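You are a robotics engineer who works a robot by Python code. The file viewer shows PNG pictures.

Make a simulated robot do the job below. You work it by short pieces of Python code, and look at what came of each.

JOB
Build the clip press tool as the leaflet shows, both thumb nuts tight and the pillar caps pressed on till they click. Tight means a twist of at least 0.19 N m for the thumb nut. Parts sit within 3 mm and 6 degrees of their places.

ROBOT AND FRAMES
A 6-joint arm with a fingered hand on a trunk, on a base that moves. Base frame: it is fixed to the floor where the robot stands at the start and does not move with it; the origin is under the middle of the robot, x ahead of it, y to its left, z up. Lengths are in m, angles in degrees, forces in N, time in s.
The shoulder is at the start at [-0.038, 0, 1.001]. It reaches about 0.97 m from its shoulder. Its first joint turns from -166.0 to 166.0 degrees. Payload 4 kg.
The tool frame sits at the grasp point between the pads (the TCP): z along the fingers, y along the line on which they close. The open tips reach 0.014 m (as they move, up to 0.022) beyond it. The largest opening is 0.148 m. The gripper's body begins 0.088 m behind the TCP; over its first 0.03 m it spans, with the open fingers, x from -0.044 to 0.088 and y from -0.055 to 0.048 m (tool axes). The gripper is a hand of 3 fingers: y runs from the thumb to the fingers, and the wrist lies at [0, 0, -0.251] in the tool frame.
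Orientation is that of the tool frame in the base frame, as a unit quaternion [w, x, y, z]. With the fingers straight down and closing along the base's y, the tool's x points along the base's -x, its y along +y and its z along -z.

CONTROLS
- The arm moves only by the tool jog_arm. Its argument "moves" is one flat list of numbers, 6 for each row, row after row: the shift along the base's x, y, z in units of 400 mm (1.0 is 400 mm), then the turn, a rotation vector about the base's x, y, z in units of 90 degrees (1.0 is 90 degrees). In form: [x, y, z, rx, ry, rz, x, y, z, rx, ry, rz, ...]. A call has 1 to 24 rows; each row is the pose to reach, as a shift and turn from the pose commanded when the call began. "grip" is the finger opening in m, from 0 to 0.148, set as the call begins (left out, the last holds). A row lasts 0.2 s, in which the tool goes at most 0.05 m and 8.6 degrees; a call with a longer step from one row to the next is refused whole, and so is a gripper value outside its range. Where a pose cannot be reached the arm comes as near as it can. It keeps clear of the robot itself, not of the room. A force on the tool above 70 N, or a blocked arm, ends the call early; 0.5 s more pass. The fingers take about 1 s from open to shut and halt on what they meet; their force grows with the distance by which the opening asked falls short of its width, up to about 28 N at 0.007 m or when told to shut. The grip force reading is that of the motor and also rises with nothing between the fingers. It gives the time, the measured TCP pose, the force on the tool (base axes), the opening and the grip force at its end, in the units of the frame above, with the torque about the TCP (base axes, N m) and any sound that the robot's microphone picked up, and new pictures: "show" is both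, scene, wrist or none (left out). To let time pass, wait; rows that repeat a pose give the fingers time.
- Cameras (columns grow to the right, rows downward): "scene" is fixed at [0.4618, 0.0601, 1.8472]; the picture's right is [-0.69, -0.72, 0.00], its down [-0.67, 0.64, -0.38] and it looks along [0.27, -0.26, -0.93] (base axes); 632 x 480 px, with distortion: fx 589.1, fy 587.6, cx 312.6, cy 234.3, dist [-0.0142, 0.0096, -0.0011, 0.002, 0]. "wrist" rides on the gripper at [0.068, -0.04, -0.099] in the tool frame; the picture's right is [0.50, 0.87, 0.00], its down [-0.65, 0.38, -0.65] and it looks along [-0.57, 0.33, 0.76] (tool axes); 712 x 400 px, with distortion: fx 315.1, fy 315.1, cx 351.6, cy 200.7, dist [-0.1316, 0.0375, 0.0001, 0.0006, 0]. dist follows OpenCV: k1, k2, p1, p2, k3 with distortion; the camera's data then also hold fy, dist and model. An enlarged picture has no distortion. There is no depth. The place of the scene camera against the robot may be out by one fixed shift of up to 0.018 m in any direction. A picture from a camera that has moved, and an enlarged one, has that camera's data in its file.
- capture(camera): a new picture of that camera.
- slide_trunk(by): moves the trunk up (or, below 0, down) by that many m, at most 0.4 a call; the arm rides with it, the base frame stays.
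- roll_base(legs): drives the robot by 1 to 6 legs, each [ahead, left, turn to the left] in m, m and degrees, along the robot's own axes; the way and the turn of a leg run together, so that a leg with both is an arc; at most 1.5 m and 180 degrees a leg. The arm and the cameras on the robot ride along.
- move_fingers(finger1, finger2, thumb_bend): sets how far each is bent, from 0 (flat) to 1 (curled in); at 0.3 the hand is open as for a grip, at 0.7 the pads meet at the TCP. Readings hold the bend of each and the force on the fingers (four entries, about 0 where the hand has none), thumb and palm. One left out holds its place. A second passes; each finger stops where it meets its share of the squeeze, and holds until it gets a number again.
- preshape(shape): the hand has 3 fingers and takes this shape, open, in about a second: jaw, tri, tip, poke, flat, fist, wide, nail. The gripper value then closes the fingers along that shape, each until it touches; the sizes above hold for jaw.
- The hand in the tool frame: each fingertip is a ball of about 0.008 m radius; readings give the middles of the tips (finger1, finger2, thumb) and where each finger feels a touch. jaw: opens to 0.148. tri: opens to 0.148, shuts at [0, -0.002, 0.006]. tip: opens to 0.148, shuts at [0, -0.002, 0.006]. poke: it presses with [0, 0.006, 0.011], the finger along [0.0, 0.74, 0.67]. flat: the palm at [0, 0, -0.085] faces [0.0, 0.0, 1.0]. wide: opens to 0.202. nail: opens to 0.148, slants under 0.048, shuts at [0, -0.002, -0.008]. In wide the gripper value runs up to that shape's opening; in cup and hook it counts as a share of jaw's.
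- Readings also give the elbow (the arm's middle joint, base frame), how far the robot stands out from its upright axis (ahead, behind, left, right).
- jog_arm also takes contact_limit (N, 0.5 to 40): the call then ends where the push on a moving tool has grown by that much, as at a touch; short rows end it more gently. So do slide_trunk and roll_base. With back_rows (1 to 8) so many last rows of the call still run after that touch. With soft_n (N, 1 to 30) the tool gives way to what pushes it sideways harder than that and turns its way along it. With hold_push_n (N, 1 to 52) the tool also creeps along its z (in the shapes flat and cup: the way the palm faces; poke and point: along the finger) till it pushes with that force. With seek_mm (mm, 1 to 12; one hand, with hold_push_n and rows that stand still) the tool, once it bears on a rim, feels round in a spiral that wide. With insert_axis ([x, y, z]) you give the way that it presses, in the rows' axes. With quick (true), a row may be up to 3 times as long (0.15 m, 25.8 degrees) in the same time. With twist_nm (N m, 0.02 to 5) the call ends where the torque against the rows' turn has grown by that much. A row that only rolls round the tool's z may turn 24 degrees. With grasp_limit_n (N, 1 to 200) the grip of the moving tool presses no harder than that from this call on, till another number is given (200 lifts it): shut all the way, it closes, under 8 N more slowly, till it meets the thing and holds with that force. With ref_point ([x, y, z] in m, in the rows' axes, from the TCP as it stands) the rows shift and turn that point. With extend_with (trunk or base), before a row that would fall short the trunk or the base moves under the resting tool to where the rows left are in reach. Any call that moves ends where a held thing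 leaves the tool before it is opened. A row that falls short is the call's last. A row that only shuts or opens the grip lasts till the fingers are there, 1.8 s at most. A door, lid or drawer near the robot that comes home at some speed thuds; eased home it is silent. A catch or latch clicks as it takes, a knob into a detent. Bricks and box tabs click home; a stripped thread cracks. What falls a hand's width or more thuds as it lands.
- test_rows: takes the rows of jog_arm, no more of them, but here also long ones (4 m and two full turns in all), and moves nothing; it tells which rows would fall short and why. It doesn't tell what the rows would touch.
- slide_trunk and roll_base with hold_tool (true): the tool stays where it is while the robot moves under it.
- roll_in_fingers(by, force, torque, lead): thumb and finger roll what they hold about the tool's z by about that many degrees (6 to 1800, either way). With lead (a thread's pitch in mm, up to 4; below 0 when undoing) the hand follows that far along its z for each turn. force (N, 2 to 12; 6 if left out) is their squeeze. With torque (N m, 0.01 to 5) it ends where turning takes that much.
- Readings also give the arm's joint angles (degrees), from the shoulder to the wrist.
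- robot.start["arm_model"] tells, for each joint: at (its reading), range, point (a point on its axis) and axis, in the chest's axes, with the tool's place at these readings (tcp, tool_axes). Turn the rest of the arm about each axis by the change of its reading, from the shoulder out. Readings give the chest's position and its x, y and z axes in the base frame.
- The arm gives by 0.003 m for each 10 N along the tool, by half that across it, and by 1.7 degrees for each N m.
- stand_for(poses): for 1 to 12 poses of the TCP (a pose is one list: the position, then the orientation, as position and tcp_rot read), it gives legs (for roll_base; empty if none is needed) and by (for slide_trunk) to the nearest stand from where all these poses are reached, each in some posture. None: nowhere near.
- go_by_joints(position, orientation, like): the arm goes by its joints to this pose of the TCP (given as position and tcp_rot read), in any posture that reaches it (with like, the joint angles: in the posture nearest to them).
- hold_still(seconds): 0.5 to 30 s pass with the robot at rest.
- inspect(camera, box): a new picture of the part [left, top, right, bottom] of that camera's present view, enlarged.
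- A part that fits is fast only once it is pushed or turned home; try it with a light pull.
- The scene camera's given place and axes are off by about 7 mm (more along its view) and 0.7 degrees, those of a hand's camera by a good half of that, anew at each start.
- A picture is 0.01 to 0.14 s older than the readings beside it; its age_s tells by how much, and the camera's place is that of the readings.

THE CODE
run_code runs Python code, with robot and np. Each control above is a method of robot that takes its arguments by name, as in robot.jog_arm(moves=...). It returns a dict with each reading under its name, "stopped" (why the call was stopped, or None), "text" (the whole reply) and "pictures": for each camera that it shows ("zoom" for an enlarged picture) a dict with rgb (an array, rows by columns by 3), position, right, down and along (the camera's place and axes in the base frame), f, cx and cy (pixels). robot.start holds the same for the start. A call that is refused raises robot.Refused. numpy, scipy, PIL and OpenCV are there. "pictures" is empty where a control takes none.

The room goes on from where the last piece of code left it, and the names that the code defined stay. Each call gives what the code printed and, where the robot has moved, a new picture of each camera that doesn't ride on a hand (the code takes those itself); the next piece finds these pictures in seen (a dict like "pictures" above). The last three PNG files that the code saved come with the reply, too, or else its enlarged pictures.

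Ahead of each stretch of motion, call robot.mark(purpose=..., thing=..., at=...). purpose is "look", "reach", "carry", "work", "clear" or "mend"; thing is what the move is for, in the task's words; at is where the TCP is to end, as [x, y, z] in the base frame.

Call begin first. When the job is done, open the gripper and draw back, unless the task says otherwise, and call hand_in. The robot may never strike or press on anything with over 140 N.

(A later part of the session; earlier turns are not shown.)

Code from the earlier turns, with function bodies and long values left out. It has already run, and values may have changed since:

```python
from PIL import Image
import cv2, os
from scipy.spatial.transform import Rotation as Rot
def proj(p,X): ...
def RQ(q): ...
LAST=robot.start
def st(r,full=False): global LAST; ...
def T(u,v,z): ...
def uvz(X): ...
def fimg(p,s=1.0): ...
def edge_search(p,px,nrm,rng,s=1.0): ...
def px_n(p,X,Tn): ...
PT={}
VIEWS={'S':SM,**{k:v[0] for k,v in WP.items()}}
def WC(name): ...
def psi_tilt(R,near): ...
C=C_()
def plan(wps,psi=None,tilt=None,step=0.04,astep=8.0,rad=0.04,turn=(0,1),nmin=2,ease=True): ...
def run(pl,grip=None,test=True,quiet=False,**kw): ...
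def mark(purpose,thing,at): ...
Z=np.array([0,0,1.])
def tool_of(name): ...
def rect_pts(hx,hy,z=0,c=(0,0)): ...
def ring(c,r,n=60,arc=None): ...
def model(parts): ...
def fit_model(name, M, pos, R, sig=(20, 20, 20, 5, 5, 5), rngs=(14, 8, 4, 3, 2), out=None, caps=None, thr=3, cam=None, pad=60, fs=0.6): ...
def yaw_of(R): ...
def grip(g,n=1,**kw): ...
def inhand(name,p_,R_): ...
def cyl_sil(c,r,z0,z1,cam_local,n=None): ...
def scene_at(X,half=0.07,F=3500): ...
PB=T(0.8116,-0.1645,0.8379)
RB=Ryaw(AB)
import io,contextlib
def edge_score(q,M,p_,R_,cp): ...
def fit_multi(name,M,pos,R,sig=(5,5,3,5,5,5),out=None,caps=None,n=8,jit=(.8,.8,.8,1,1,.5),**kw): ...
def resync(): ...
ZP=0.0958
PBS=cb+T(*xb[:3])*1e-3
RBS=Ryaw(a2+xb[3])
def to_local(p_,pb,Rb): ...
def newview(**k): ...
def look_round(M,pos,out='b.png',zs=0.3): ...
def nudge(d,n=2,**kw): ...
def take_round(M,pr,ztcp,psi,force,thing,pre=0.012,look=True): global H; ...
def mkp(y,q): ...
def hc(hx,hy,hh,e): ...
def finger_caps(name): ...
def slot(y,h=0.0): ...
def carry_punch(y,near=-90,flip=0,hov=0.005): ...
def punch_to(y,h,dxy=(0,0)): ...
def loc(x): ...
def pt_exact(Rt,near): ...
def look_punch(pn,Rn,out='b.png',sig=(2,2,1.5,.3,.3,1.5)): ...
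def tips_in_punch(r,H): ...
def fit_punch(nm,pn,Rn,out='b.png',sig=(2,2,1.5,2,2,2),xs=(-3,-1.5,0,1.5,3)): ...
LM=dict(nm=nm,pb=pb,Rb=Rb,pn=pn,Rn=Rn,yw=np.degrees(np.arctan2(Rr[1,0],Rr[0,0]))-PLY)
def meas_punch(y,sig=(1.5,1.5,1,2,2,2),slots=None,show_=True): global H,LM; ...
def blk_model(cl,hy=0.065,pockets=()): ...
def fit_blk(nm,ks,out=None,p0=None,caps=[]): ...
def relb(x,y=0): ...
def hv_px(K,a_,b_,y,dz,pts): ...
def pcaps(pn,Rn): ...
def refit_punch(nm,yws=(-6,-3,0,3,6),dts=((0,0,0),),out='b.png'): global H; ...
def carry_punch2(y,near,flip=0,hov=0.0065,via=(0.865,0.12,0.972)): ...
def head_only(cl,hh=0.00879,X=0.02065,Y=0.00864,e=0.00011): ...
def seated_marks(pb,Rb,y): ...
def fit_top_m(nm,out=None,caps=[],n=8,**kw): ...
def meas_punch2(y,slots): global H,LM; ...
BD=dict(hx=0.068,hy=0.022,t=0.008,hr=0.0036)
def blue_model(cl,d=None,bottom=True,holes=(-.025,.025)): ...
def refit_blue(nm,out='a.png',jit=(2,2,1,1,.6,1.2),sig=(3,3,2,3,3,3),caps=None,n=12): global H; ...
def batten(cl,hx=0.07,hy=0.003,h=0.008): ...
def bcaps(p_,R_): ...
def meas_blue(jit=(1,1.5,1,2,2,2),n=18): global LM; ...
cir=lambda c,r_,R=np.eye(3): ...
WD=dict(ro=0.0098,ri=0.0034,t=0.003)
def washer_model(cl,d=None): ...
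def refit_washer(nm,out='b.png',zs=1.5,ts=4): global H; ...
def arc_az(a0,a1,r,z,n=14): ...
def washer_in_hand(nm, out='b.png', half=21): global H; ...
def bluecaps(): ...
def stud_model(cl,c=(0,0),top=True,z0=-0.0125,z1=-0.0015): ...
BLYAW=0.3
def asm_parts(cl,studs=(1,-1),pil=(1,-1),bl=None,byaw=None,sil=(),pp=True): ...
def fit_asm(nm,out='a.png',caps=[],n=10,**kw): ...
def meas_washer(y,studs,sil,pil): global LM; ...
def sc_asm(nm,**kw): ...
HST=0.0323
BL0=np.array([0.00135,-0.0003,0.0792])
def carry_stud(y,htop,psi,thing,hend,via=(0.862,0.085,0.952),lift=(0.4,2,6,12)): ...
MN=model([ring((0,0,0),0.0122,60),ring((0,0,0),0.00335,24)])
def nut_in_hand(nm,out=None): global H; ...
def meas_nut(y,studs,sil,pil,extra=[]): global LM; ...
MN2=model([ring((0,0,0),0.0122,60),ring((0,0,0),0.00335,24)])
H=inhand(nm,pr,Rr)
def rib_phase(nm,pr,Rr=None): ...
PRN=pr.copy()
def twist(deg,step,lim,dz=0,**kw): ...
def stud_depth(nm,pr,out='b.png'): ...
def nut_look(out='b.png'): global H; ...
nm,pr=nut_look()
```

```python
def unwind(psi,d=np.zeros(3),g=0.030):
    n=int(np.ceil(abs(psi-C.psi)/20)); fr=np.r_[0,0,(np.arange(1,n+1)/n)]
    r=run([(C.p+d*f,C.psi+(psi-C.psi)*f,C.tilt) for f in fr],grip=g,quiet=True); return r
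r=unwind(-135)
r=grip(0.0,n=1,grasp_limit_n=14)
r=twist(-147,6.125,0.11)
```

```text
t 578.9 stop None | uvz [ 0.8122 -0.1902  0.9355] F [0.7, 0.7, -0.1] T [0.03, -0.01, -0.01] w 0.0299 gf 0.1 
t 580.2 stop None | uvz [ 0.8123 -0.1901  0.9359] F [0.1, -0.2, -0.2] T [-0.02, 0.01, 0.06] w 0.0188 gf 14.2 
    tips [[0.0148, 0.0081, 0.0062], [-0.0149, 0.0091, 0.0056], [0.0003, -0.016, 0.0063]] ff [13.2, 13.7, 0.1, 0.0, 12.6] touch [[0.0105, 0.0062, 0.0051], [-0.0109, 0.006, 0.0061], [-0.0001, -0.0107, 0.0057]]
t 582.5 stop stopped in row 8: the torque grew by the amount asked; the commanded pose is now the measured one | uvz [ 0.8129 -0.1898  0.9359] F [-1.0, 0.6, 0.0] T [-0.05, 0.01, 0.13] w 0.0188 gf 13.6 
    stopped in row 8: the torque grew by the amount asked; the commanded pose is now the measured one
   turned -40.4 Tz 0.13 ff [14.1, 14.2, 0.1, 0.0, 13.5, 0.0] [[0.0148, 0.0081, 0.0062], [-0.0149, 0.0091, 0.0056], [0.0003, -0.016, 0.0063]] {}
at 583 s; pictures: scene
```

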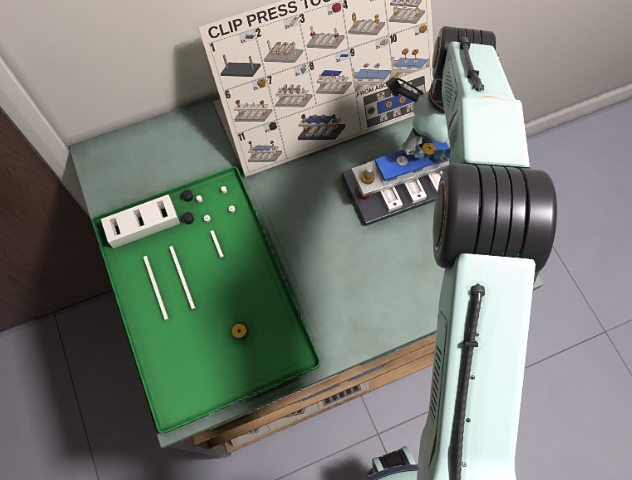

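```python
r=twist(-48,2.0,0.13,grasp_limit_n=200,grip=0.0)
```

```text
t 587.4 stop stopped in row 12: the torque grew by the amount asked; the commanded pose is now the measured one | uvz [ 0.8127 -0.1895  0.9332] F [-0.7, -0.5, 0.5] T [-0.04, 0.0, 0.25] w 0.0189 gf 28.0 
    stopped in row 12: the torque grew by the amount asked; the commanded pose is now the measured one
   turned -21.3 Tz 0.25 ff [27.0, 28.6, 0.0, 0.0, 25.5, 0.1] [[0.0144, 0.0096, 0.0061], [-0.0149, 0.0091, 0.0056], [0.0001, -0.0156, 0.0049]] {}
at 587 s; pictures: scene
```

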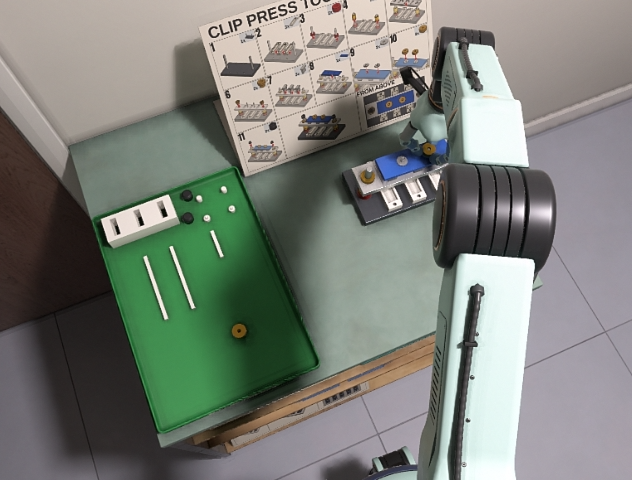

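```python
rr=robot.capture(camera='wrist'); print([k for k in rr])
if 'ft_torque' not in rr:
    tz=[]
    for i in range(2):
        rr=robot.hold_still(seconds=0.5); tz.append(rr['ft_torque'][2])
    st(rr); print(tz,rr['text'][:300])
nm,pr=nut_look()
pb,Rb=fit_asm(nm,caps=[(pr-0.004*Z,pr-0.006*Z,0.0135)],studs=(1,),sil=(),pil=(1,-1),pp=False); print(uvz(pb),yaw_of(Rb),(to_local(pr,pb,Rb)-slot(-0.025,0))*1000)
```

```text
['stopped', 'text', 'taken', 'pictures']
t 588.4 stop None | uvz [ 0.8127 -0.1895  0.9332] F [0.2, 0.6, 0.5] T [0.0, 0.02, 0.23] w 0.0189 gf 28.0 
[0.23, 0.23] t: 588.4
position: [0.685, -0.4766, 0.9332]
tcp_rot: [0.002, 0.944, -0.329, -0.001]
contact_force: [0.2, 0.6, 0.5]
mean force: [-0.29, 0.06, 0.39]
ft_torque: [0.0, 0.02, 0.23]
gripper_width: 0.0189
grasp_force: 28.0
shape: tip
bend: [0.65, 0.65, 0.65]
finger forces: [26.7, 28.5, 0.0, 0.0, 25.6, 0.1]
score 0.93 [ 0.8114 -0.1907  0.9332]
in hand mm [-0.9487  1.7851  1.1249] axis z in tool [-0.0165  0.0577] yaw 0.0
stud top under nut top mm 1.74
ribs (10.0, np.float64(13.2))
score 0.59 fit w183 uvz [ 0.8116 -0.1651  0.8373] dx [ 0.09  0.08  0.04  0.12 -0.05 -0.17] sd [0.17 0.08 0.08 0.08 0.1  0.06] n 282 med 0.66 inl 0.63
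[ 0.8116 -0.1651  0.8373] -1.9359661013002614 [-0.0174 -0.4164 33.6853]
at 588 s; pictures: scene, b.png, a.png
```

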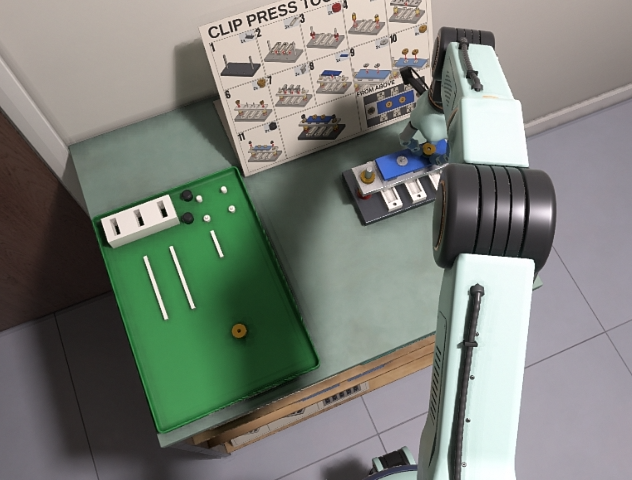

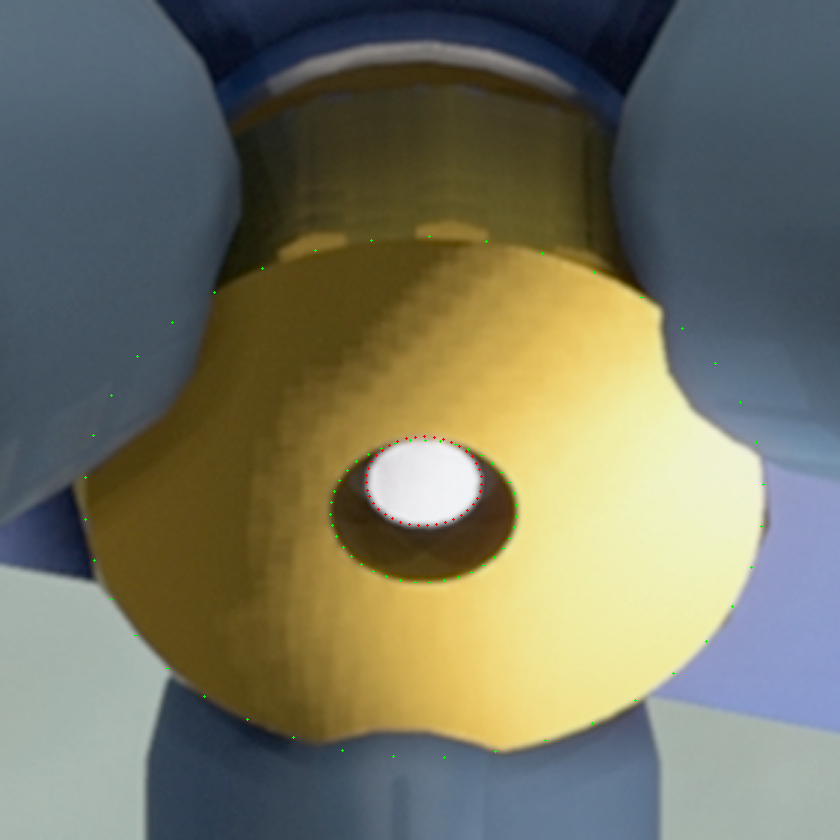

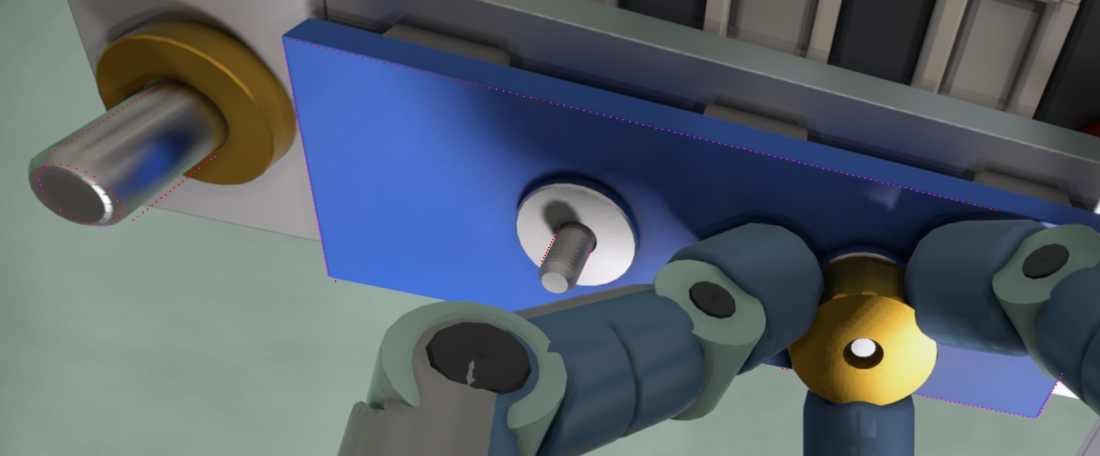

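```python
resync(); r=twist(-8,2.0,0.07)
```

```text
t 589.6 stop None | uvz [ 0.8129 -0.1895  0.9332] F [-1.3, -1.2, 0.5] T [-0.01, 0.0, 0.25] w 0.0191 gf 27.9 
   turned -7.9 Tz 0.25 ff [28.2, 29.3, 0.0, 0.0, 24.9, 0.1] [[0.0144, 0.0096, 0.0061], [-0.0149, 0.0091, 0.0056], [-0.0003, -0.0144, 0.0055]] {}
at 590 s; pictures: scene
```

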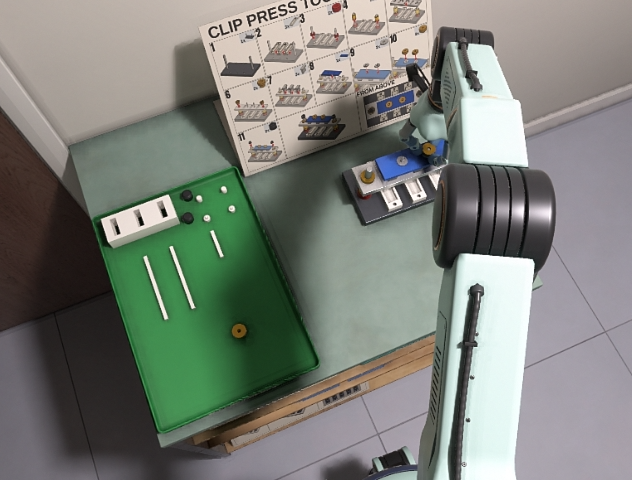

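```python
nm,pr=nut_look()
pb,Rb=fit_asm(nm,caps=[(pr-0.004*Z,pr-0.006*Z,0.0135)],studs=(1,),sil=(),pil=(),pp=False); print(uvz(pb),yaw_of(Rb),(to_local(pr,pb,Rb)-slot(-0.025,0))*1000)
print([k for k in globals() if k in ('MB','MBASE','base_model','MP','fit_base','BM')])
qs_=scene_at(PB,0.14,F=2500); 
im=qs_['rgb'].copy()
for a_ in proj(qs_,np.array([PBS+RBS@np.array([0,s*0.09,ZP]) for s in (1,-1)])): cv2.circle(im,(int(a_[0]),int(a_[1])),2,(255,0,0),-1)
Image.fromarray(im).save('c.png')
```

```text
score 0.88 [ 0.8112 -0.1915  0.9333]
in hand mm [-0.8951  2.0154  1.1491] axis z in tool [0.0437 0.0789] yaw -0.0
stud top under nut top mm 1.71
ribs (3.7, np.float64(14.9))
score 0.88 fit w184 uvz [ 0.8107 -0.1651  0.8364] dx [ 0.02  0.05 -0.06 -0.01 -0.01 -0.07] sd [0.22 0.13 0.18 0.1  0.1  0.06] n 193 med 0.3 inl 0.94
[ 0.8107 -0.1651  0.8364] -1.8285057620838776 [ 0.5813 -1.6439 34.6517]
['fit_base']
at 590 s; pictures: b.png, a.png, c.png
```

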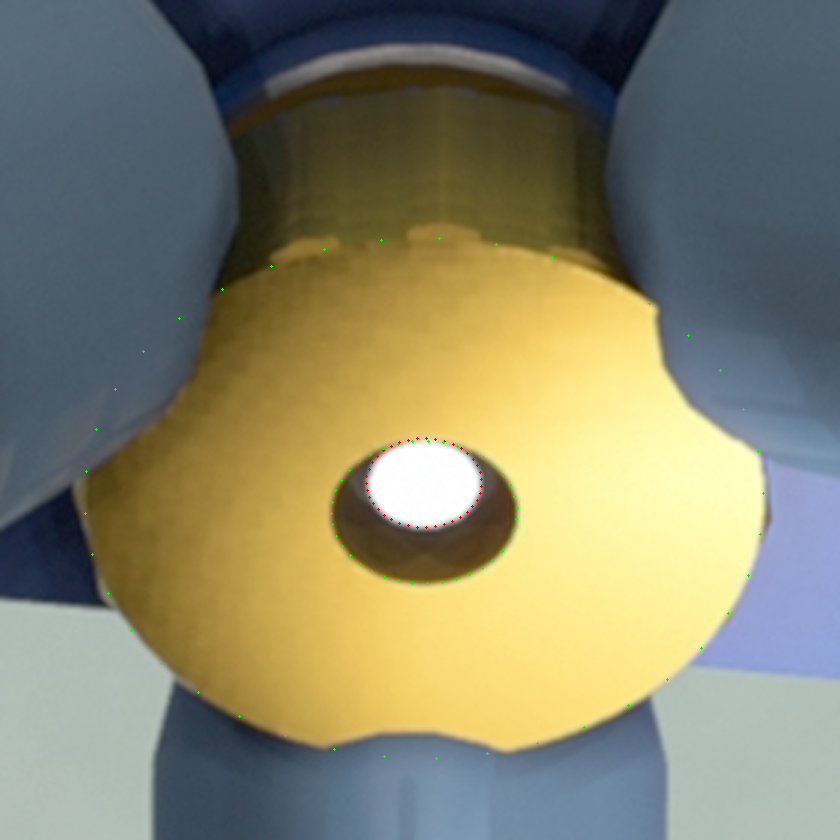

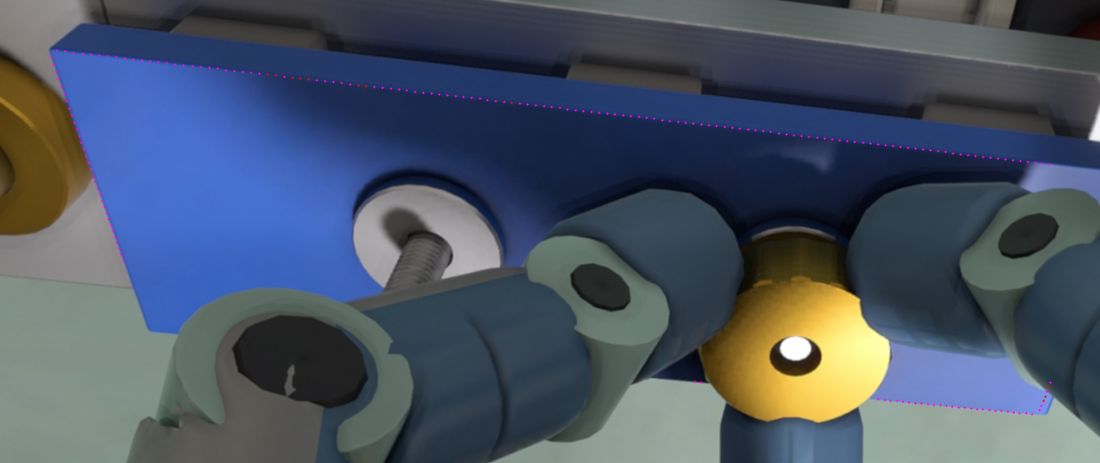

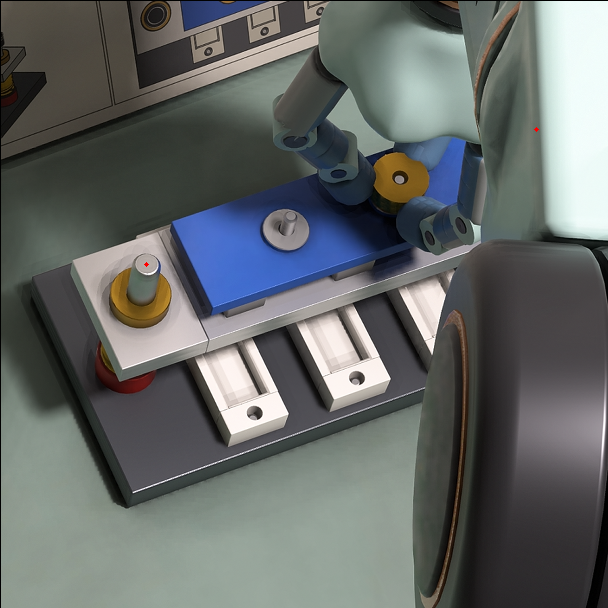

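```python
def clr_other(ang,rr,dz,rad=0.0095):
    f=(0.082-rr)/0.051; dip=np.array([0.078-f*0.0313,-0.0165+min(f,1.3)*0.006]); pip=np.array([0.0665-f*0.009,-0.047+f*0.005]); tip=np.array([rr,0.006])
    t=np.linspace(0,1,40)[:,None]; S=np.r_[tip+(dip-tip)*t,dip+(pip-dip)*t]; x=S[:,0]*np.cos(np.radians(ang))-0.05; y=S[:,0]*np.sin(np.radians(ang)); zz=dz-S[:,1]
    return (np.hypot(np.maximum(np.hypot(x,y)-0.0127,0),np.maximum(zz,0))-rad).min()*1000
for dz in (0.006,0.004,0.002,0.0):
    print(dz,[(a,round(clr_other(a,0.017,dz),1),round(clr_other(a,0.023,dz),1)) for a in (0,10,15,20,25,30)])
resync(); mark('clear','thumb nut',C.p+0.03*Z)
n2=PT['nut2n']; u_,v_,_=uvz(n2); v_-=0.0012; u_+=0.0005; p0=uvz(C.p)
r=grip(0.036,grasp_limit_n=20)
mark('reach','thumb nut',T(u_,v_,0.841))
pl=plan([T(p0[0],p0[1],0.969),T(0.76,-0.04,0.969),T(u_,v_,0.915),T(u_,v_,0.859)],-160,np.zeros(3),rad=[0.015,0.06,0.04],step=0.04,turn=(0.1,0.85))
print([uvz(p[0]).round(3).tolist() for p in pl])
r=run(pl)
pr,nm=look_round(MN,T(u_,v_,0.8386)); print(uvz(pr))
```

```text
0.006 [(0, np.float64(2.2), np.float64(-0.4)), (10, np.float64(2.9), np.float64(0.5)), (15, np.float64(3.8), np.float64(1.5)), (20, np.float64(5.0), np.float64(3.0)), (25, np.float64(6.7), np.float64(4.9)), (30, np.float64(8.6), np.float64(7.0))]
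0.004 [(0, np.float64(0.5), np.float64(-1.9)), (10, np.float64(1.3), np.float64(-1.0)), (15, np.float64(2.3), np.float64(0.2)), (20, np.float64(3.7), np.float64(1.8)), (25, np.float64(5.5), np.float64(3.8)), (30, np.float64(7.5), np.float64(6.2))]
0.002 [(0, np.float64(-1.1), np.float64(-3.5)), (10, np.float64(-0.3), np.float64(-2.5)), (15, np.float64(0.8), np.float64(-1.2)), (20, np.float64(2.3), np.float64(0.6)), (25, np.float64(4.3), np.float64(2.8)), (30, np.float64(6.6), np.float64(5.4))]
0.0 [(0, np.float64(-2.7), np.float64(-5.0)), (10, np.float64(-1.8), np.float64(-3.9)), (15, np.float64(-0.6), np.float64(-2.5)), (20, np.float64(1.1), np.float64(-0.5)), (25, np.float64(3.2), np.float64(1.9)), (30, np.float64(5.7), np.float64(4.7))]
t 591.1 stop None | uvz [ 0.813  -0.1889  0.9328] F [-0.6, 0.9, 0.2] T [0.02, 0.0, 0.03] w 0.0371 gf 0.0 
    tips [[0.0229, 0.0136, 0.0062], [-0.023, 0.0138, 0.0065], [0.0001, -0.0264, 0.0062]] ff [0.1, 0.0, 0.1, 0.1, 0.0] touch None
[[0.813, -0.189, 0.953], [0.803, -0.163, 0.969], [0.79, -0.126, 0.969], [0.777, -0.089, 0.969], [0.764, -0.052, 0.967], [0.751, -0.016, 0.963], [0.737, 0.02, 0.957], [0.724, 0.056, 0.95], [0.71, 0.092, 0.943], [0.697, 0.128, 0.936], [0.683, 0.164, 0.929], [0.67, 0.2, 0.922], [0.658, 0.23, 0.901], [0.656, 0.235, 0.871], [0.656, 0.235, 0.859]]
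t 594.6 stop None | uvz [0.6548 0.2339 0.8608] F [-0.5, 0.6, 0.8] T [0.02, 0.01, 0.0] w 0.0371 gf 0.0 
    read-cmd mm [-1.5144 -1.2888  1.8   ] psi -160.71 -160.0 tilt [0.1745 0.1875] j [-15.0, 33.9, 0.0, 119.7, -3.7, 21.1, 89.4] chest z 1.1573
score 0.94 fit w185 uvz [0.655  0.2357 0.8385] dx [-0.01 -0.02 -0.03  0.01  0.   -0.  ] sd [0.11 0.13 0.24 0.1  0.1  0.01] n 84 med 0.16 inl 0.95
in hand mm [ 1.2768 -2.4602 22.4937] axis z in tool [-0.0117 -0.1347] yaw -2.58
setC [0.6547 0.2329 0.861 ] was off mm [-1.6865 -2.2518  2.012 ] psi -160.88 tilt [0.1541 0.1223]
[0.655  0.2357 0.8385]
at 595 s; pictures: scene, b.png
```

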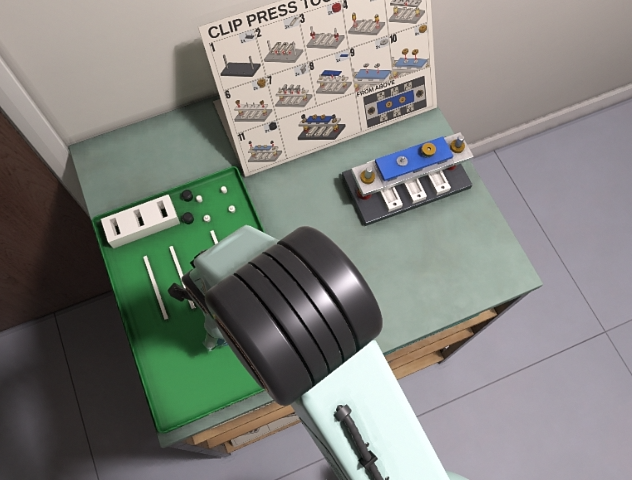

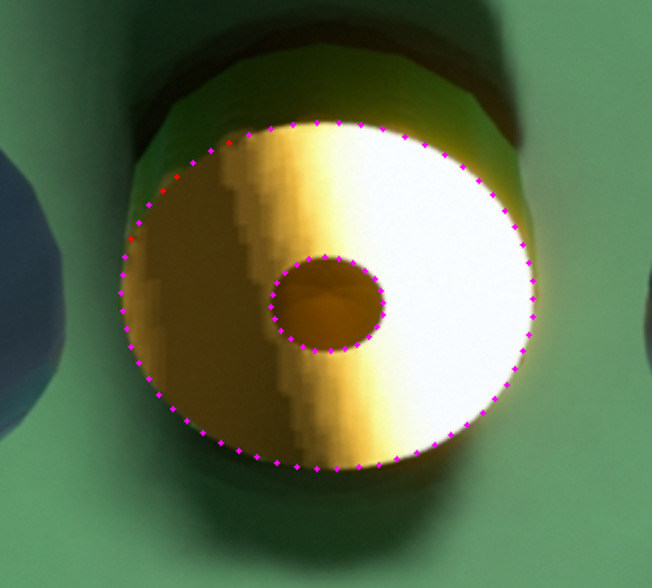

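```python
r=take_round(MN,pr,0.8409,-160,8,'thumb nut'); print(r['stopped'],LAST['finger forces'],tips_in_punch(LAST,H))
```

```text
t 596.2 stop None | uvz [0.6561 0.2371 0.8408] F [0.2, 0.2, 0.5] T [-0.04, 0.0, -0.01] w 0.0371 gf 0.0 
    read-cmd mm [ 1.0997  1.378  -0.1   ] psi -160.02 -160.0 tilt [0.1071 0.0408] j [-15.4, 37.0, 0.0, 118.8, -4.2, 19.0, 89.5] chest z 1.1573
t 597.7 stop None | uvz [0.6562 0.237  0.8407] F [-0.4, -0.6, -0.1] T [-0.01, -0.01, 0.02] w 0.0203 gf 5.3 
    tips [[0.0162, 0.0099, 0.0049], [-0.0156, 0.0099, 0.0058], [0.0003, -0.0153, 0.0057]] ff [7.1, 7.0, 0.0, 0.0, 7.3] touch [[0.0114, 0.0065, 0.0051], [-0.0112, 0.007, 0.0057], [0.0, -0.0096, 0.0063]]
score 0.91 fit w186 uvz [0.6564 0.2353 0.8385] dx [ 0.09  0.12  0.18  0.16  0.01 -0.  ] sd [0.38 0.5  0.75 0.85 0.99 0.01] n 46 med 0.18 inl 0.93
in hand mm [-0.5741  2.4532  1.7501] axis z in tool [0.0736 0.2252] yaw -1.73
None [7.1, 7.0, 0.0, 0.0, 7.3, 0.0] [[ 16.5  -8.   -3.1]
 [-15.2  -7.   -4. ]
 [  1.4  17.7  -4. ]]
at 598 s; pictures: scene, b.png, a.png
```

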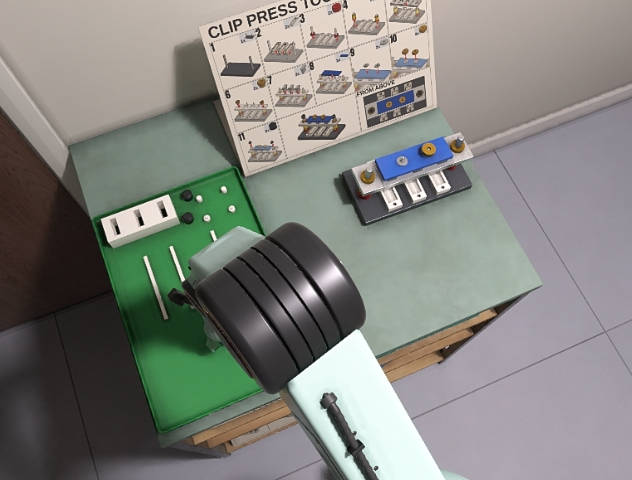

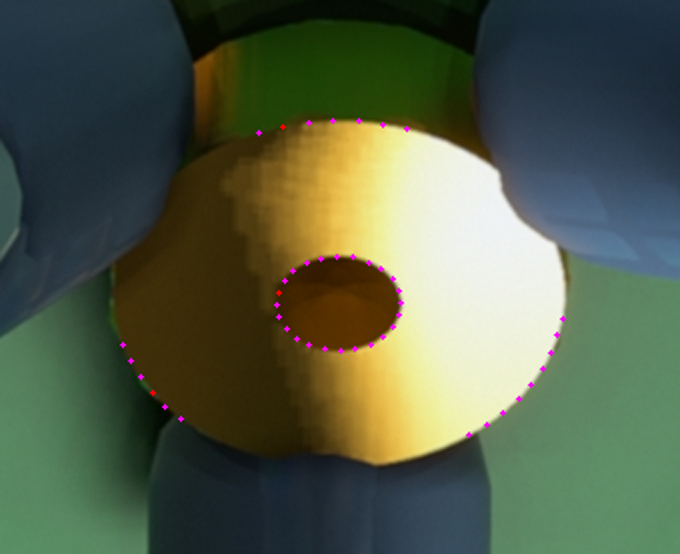

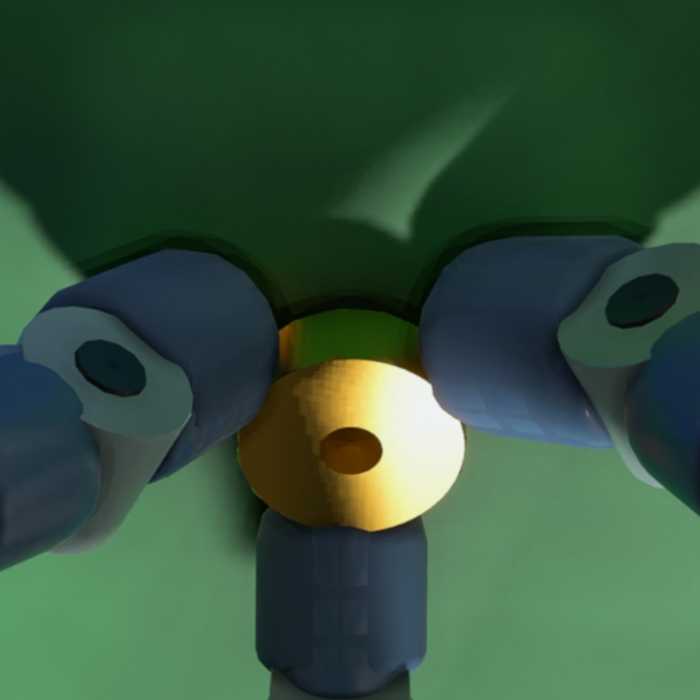

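```python
r=carry_stud(0.025,HST+0.014+0.005,-160,'thumb nut',HST+0.014,via=(0.745,0.09,0.955))
b=meas_nut(0.025,(),(1,),(1,-1))
```

```text
[[0.655, 0.236, 0.841], [0.655, 0.236, 0.843], [0.655, 0.236, 0.847], [0.655, 0.236, 0.853], [0.655, 0.234, 0.873], [0.669, 0.21, 0.898], [0.689, 0.179, 0.913], [0.708, 0.148, 0.928], [0.728, 0.117, 0.942], [0.748, 0.084, 0.952], [0.768, 0.05, 0.958], [0.787, 0.016, 0.961], [0.805, -0.02, 0.964], [0.814, -0.058, 0.965], [0.814, -0.098, 0.964], [0.813, -0.13, 0.963], [0.813, -0.137, 0.955], [0.813, -0.137, 0.953]]
t 601.7 stop None | uvz [ 0.8135 -0.1335  0.952 ] F [-0.2, 0.0, -0.4] T [0.04, -0.02, -0.02] w 0.0198 gf 5.8 
    read-cmd mm [ 0.7652  3.5539 -1.1501] psi -160.02 -160 tilt [0.2142 0.0815] j [24.6, 45.8, 0.0, 72.4, 2.9, 56.9, 44.1] chest z 1.1573
fit w187 uvz [ 0.8138 -0.1355  0.9503] dx [-0.18  0.2  -0.43  0.07 -0.1  -0.  ] sd [0.26 0.3  0.47 0.58 0.61 0.01] n 78 med 0.21 inl 0.96
fit w187 uvz [ 0.8138 -0.1356  0.9503] dx [-0.01 -0.01 -0.02  0.03 -0.11 -0.  ] sd [0.26 0.3  0.47 0.58 0.6  0.01] n 78 med 0.21 inl 0.96
in hand mm [-0.6877  2.2133  2.1949] axis z in tool [-0.108  -0.0107] yaw -0.0
score 0.49 fit w187 uvz [ 0.8123 -0.1639  0.8384] dx [ 0.07  0.11  0.08  0.08 -0.03 -0.03] sd [0.17 0.13 0.13 0.08 0.11 0.04] n 325 med 1.36 inl 0.44
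>> bottom rel stud top [0.05 3.71 3.3 ] axis tilt [-0.0759 -0.1204] [4.4, 5.2, 0.0, 0.0, 5.2, 0.0] [[0.0162, 0.0099, 0.0049], [-0.0169, 0.009, 0.0062], [0.0003, -0.0153, 0.0057]]
at 602 s; pictures: scene, c.png, a.png, b.png
```

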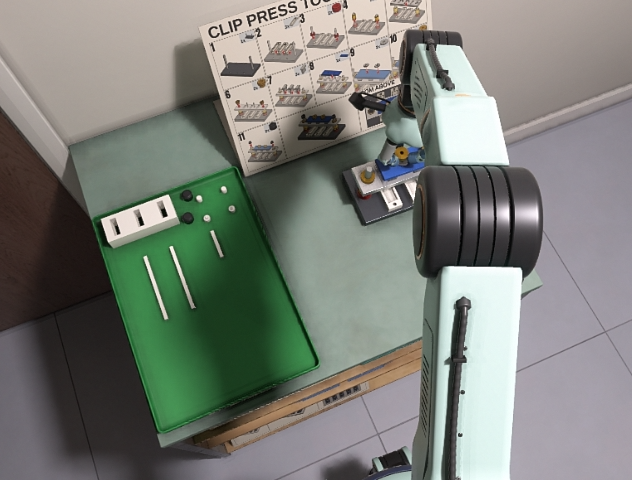

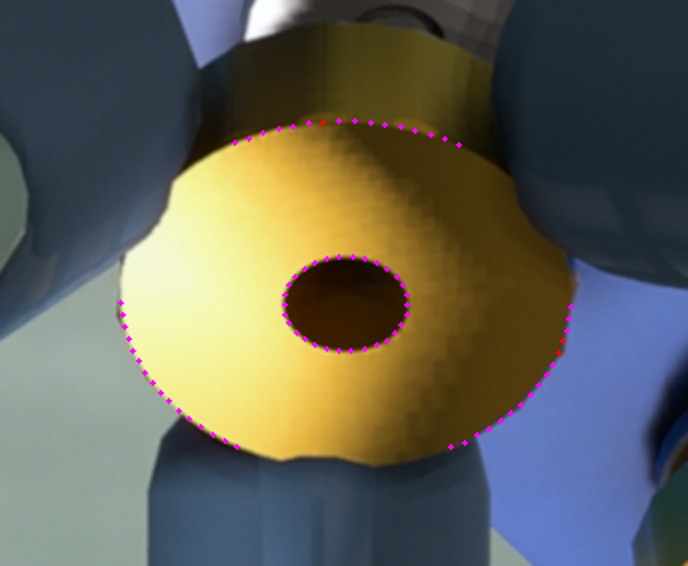

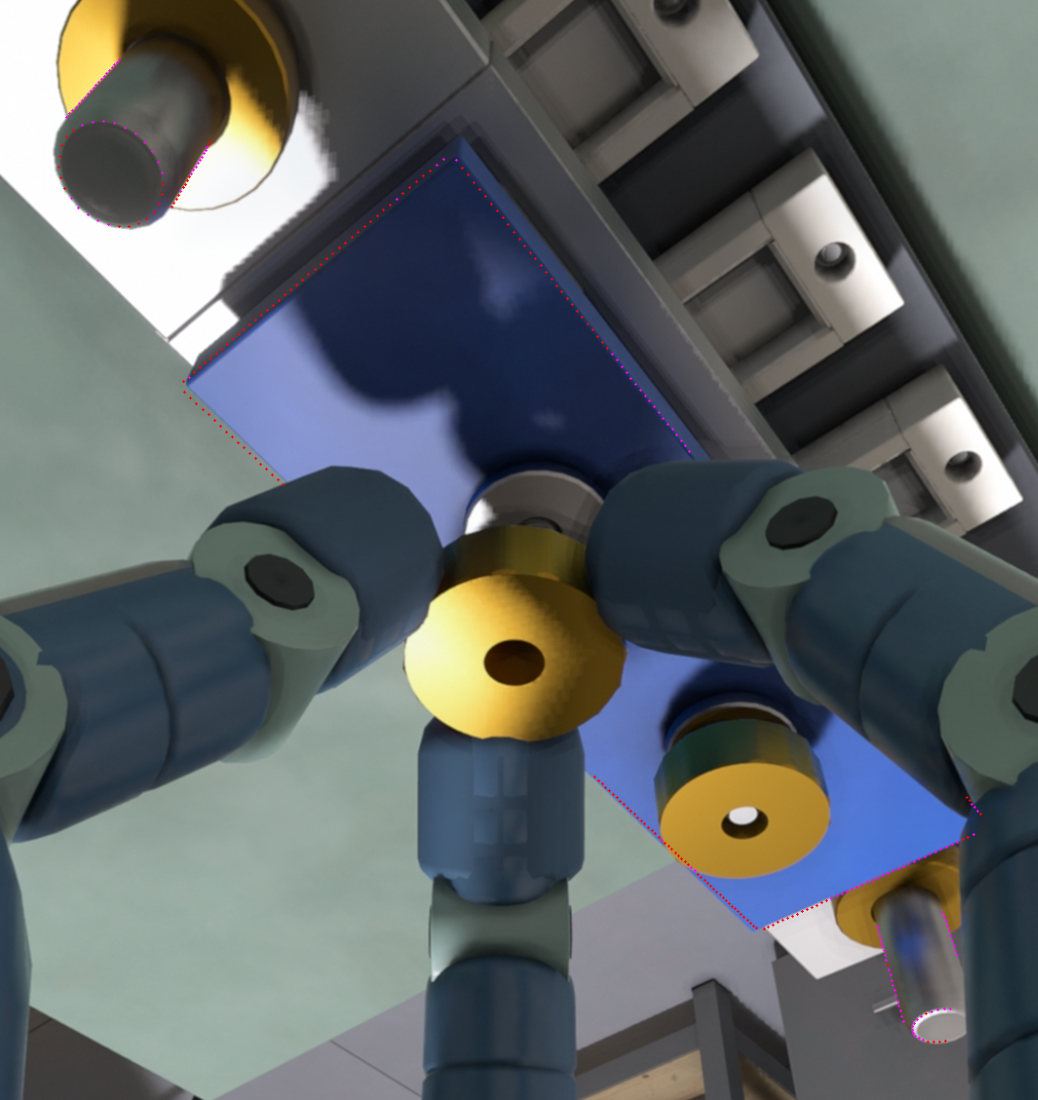

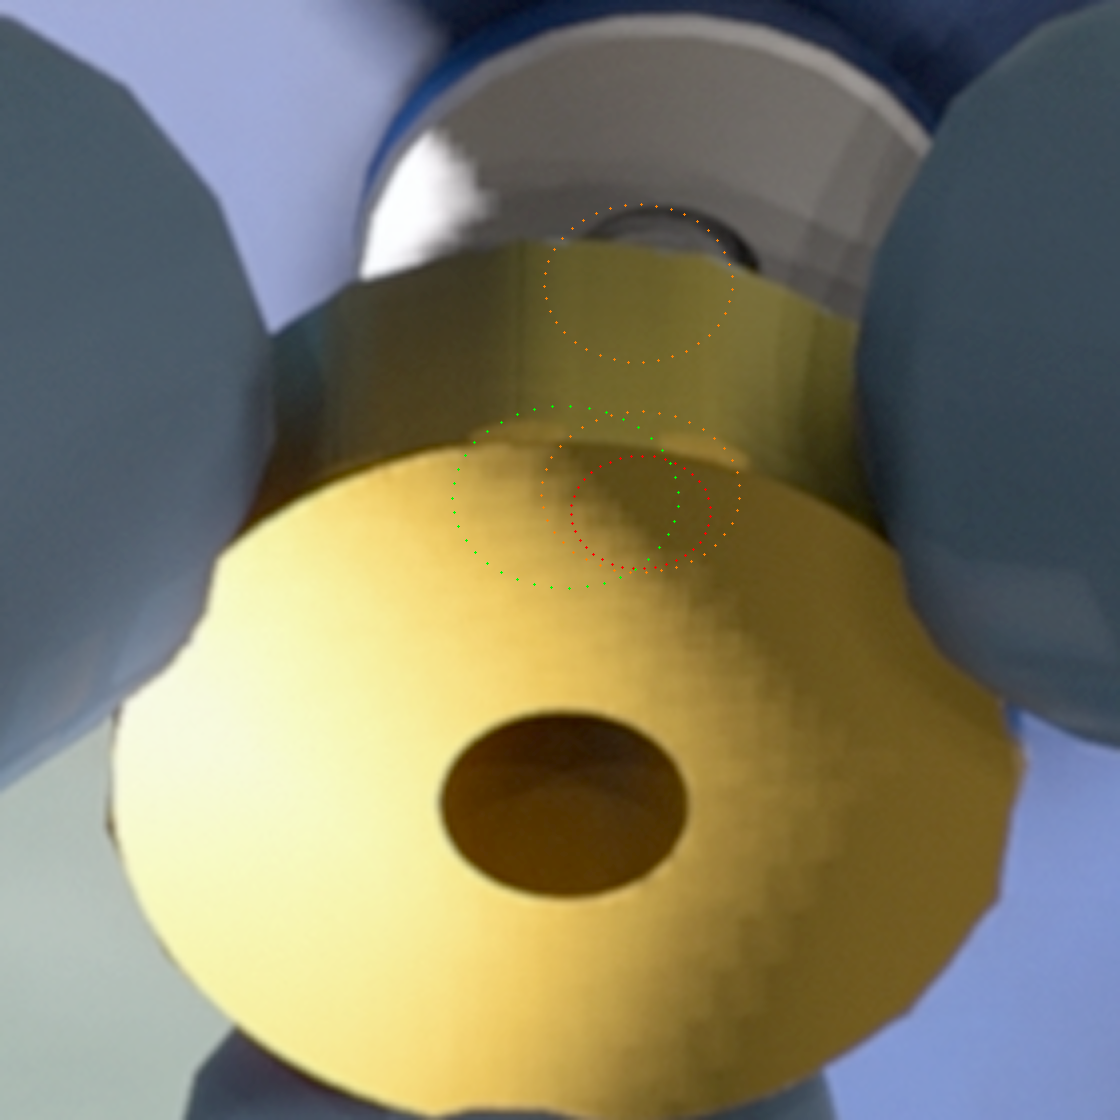

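```python
nm=LM['nm']; q=WC(nm); pr=LM['pr']; cl=RB.T@(q['position']-PB)
caps_=[(pr-0.004*Z,pr-0.006*Z,0.0135),(pr-0.008*Z,pr-0.012*Z,0.008)]
parts=[]
for s_ in (1,-1): parts+=cyl_sil((0,s_*.09),0.006,0.073,ZP-0.002,cl,20); parts.append(ring((0,s_*.09,ZP),0.0049,30))
pb,Rb=fit_multi(nm,model(parts),PB,RB,sig=(2.5,2.5,2.5,.1,.1,.15),jit=(1,1,1,0,0,0),caps=caps_,n=8); print(uvz(pb),yaw_of(Rb))
Rz=Rot.from_euler('z',90+BLYAW,degrees=True).as_matrix()
MBL=model([(a@Rz.T,b_@Rz.T) for a,b_ in rect_pts(BD['hx'],BD['hy'],0)])
n1w=pb+Rb@slot(-0.025,0.034)
pl_,Rl_=fit_multi(nm,MBL,pb+Rb@BL0,Rb,sig=(1.5,1.5,1.5,1,1,1),jit=(.7,.7,.5,0,0,.3),caps=caps_+[(n1w-0.003*Z,n1w-0.006*Z,0.0135)],n=8,out='a.png'); print('blue',to_local(pl_,pb,Rb)*1000,BL0*1000,Rot.from_matrix(Rb.T@Rl_).as_rotvec(degrees=True))
p1,R1=fit_multi(nm,MN2,n1w,Rb,sig=(1.5,1.5,.3,.3,.3,.01),jit=(.7,.7,0,0,0,0),n=6); print('nut1',to_local(p1,pb,Rb)*1000,slot(-0.025,0.034)*1000)
a0=np.degrees(np.arctan2(cl[1]-0.025,cl[0])); MW=model([arc_az(a0-70,a0+60,WD['ro'],0,40),arc_az(a0-45,a0+40,WD['ri'],0,12)])
pw,Rw=fit_multi(nm,MW,pb+Rb@slot(0.025,0.020),Rb,sig=(1.5,1.5,.1,.3,.3,.01),jit=(.7,.7,0,0,0,0),n=6,caps=[],out='c.png'); print('washer',to_local(pw,pb,Rb)*1000,slot(0.025,0.020)*1000,WD)
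print('nut2 bottom',to_local(pr-0.014*Z,pb,Rb)*1000)
```

```text
score 0.83 fit w187 uvz [ 0.8121 -0.1642  0.8381] dx [-0.   -0.02 -0.02 -0.01 -0.    0.01] sd [0.17 0.13 0.17 0.08 0.1  0.05] n 118 med 0.34 inl 0.82
[ 0.8121 -0.1642  0.8381] -1.2013748588446167
score 0.9 fit w187 uvz [ 0.8133 -0.1636  0.9173] dx [ 0.01  0.01  0.03  0.01 -0.06 -0.01] sd [0.07 0.07 0.2  0.11 0.23 0.06] n 197 med 0.19 inl 0.93
blue [ 1.1953  0.5431 79.212 ] [ 1.35 -0.3  79.2 ] [-0.5568 -0.6071 -0.5998]
score 0.9 fit w187 uvz [ 0.8116 -0.1901  0.934 ] dx [-0.09 -0.16 -0.17  0.13 -0.04  0.  ] sd [0.14 0.26 0.26 0.24 0.26 0.01] n 84 med 0.25 inl 0.95
nut1 [  0.1041 -25.9678  95.8271] [  0.7976 -24.9999  96.2   ]
score 0.65 fit w187 uvz [ 0.8142 -0.1397  0.9203] dx [ 0. -0.  0. -0.  0. -0.] sd [0.11 0.09 0.1  0.3  0.3  0.01] n 42 med 0.32 inl 0.67
washer [ 1.6477 24.4807 82.2007] [ 0.9024 24.9999 82.2   ] {'ro': 0.0097, 'ri': 0.0034, 't': 0.003}
nut2 bottom [ 1.1364 28.5943 98.1924]
at 602 s; pictures: a.png, c.png
```

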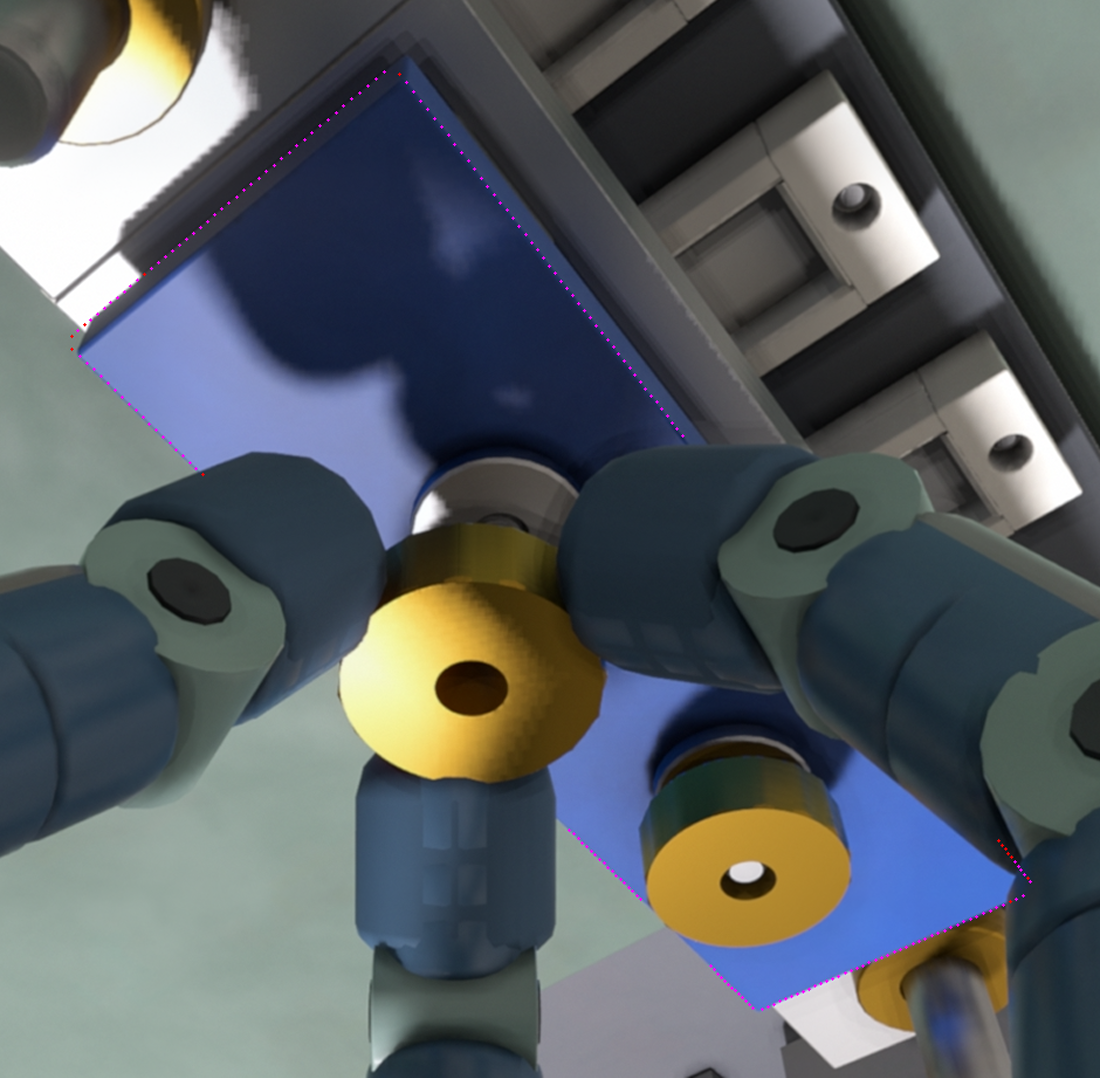

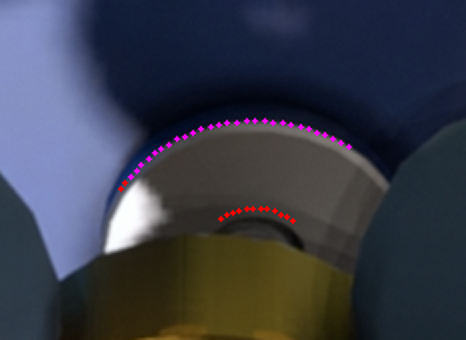

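```python
def meas_nut2():
    global LM
    nm=newview(); q=WC(nm); pr,Rr=nut_in_hand(nm); cl=RB.T@(q['position']-PB)
    caps_=[(pr-0.004*Z,pr-0.006*Z,0.0135),(pr-0.008*Z,pr-0.012*Z,0.008)]; parts=[]
    for s_ in (1,-1): parts+=cyl_sil((0,s_*.09),0.006,0.073,ZP-0.002,cl,20); parts.append(ring((0,s_*.09,ZP),0.0049,30))
    parts+=[ring((0.0001,-0.02597,0.0959),0.0122,60),ring((0.0001,-0.02597,0.0959),0.00335,24)]
    pb,Rb=fit_multi(nm,model(parts),PB,RB,sig=(2.5,2.5,2.5,.1,.1,.15),jit=(1,1,1,0,0,0),caps=caps_,n=8)
    p1,R1=fit_multi(nm,MN2,pb+Rb@np.array([0.0001,-0.02597,0.0959]),Rb,sig=(1.5,1.5,.05,.3,.3,.01),jit=(.7,.7,0,0,0,0),n=4,caps=caps_)
    stl=to_local(p1,pb,Rb)+np.array([0.00055,0.05,-0.0017]); stt=pb+Rb@stl
    b=to_local(pr-0.014*Rr[:,2],pb,Rb)-stl; print('stud',stl*1000,'>> bottom rel stud top',(b*1000).round(2),'axis tilt',np.degrees((Rb.T@Rr[:,2])[:2]),LAST['finger forces'],LAST['fingertips'])
    c=proj(q,pr)[0]; w=140; cr=q['rgb'][int(c[1])-w-60:int(c[1])+w-60,int(c[0])-w:int(c[0])+w]; im=cv2.resize(cr,None,fx=4,fy=4,interpolation=cv2.INTER_CUBIC); im=(255*(im/255.)**0.7).astype(np.uint8)
    for pts,col in ((cir(stt,0.0021),(255,0,0)),(cir(pr-0.014*Rr[:,2],0.0033,Rr),(0,255,0)),(cir(stt-0.0123*Z,0.0034),(255,128,0))):
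        for a_ in proj(q,pts): cv2.circle(im,(int((a_[0]-int(c[0])+w+.5)*4),int((a_[1]-int(c[1])+w+60+.5)*4)),1,col,-1)
    Image.fromarray(im).save('b.png'); LM=dict(nm=nm,pb=pb,Rb=Rb,pr=pr,Rr=Rr,b=b); return b
r=nudge((-0.0005,-0.0043,-0.0010)); b=meas_nut2()
```

```text
t 602.3 stop None | uvz [ 0.8144 -0.1395  0.9518] F [0.1, -0.4, -0.3] T [0.01, -0.01, 0.0] w 0.0198 gf 6.2 
    read-cmd mm [ 2.2375  1.8428 -0.3501] psi -160.02 -160 tilt [0.2142 0.0815] j [25.0, 46.2, 0.0, 71.9, 2.9, 57.0, 43.7] chest z 1.1573
fit w188 uvz [ 0.8133 -0.1413  0.9494] dx [ 0.   -0.    0.   -0.02 -0.12 -0.  ] sd [0.26 0.31 0.47 0.59 0.6  0.01] n 78 med 0.22 inl 0.96
fit w188 uvz [ 0.8133 -0.1413  0.9494] dx [-0.   -0.   -0.   -0.   -0.14 -0.  ] sd [0.26 0.3  0.47 0.59 0.6  0.01] n 78 med 0.21 inl 0.96
in hand mm [-0.6868  2.2172  2.1956] axis z in tool [-0.1339 -0.0517] yaw -0.0
score 0.83 fit w188 uvz [ 0.8118 -0.1647  0.8384] dx [-0.   -0.03 -0.01 -0.02 -0.    0.01] sd [0.17 0.11 0.07 0.07 0.1  0.04] n 213 med 0.4 inl 0.84
score 0.91 fit w188 uvz [ 0.8114 -0.1906  0.9344] dx [ 0.   -0.   -0.01  0.13 -0.04  0.  ] sd [0.06 0.07 0.05 0.23 0.26 0.01] n 84 med 0.26 inl 0.98
stud [ 0.6794 24.018  94.1885] >> bottom rel stud top [ 0.36 -0.64  2.79] axis tilt [-0.0484 -0.225 ] [4.5, 5.2, 0.0, 0.0, 5.0, 0.0] [[0.0162, 0.0099, 0.0049], [-0.0169, 0.009, 0.0062], [0.0003, -0.0153, 0.0057]]
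at 602 s; pictures: scene, b.png
```

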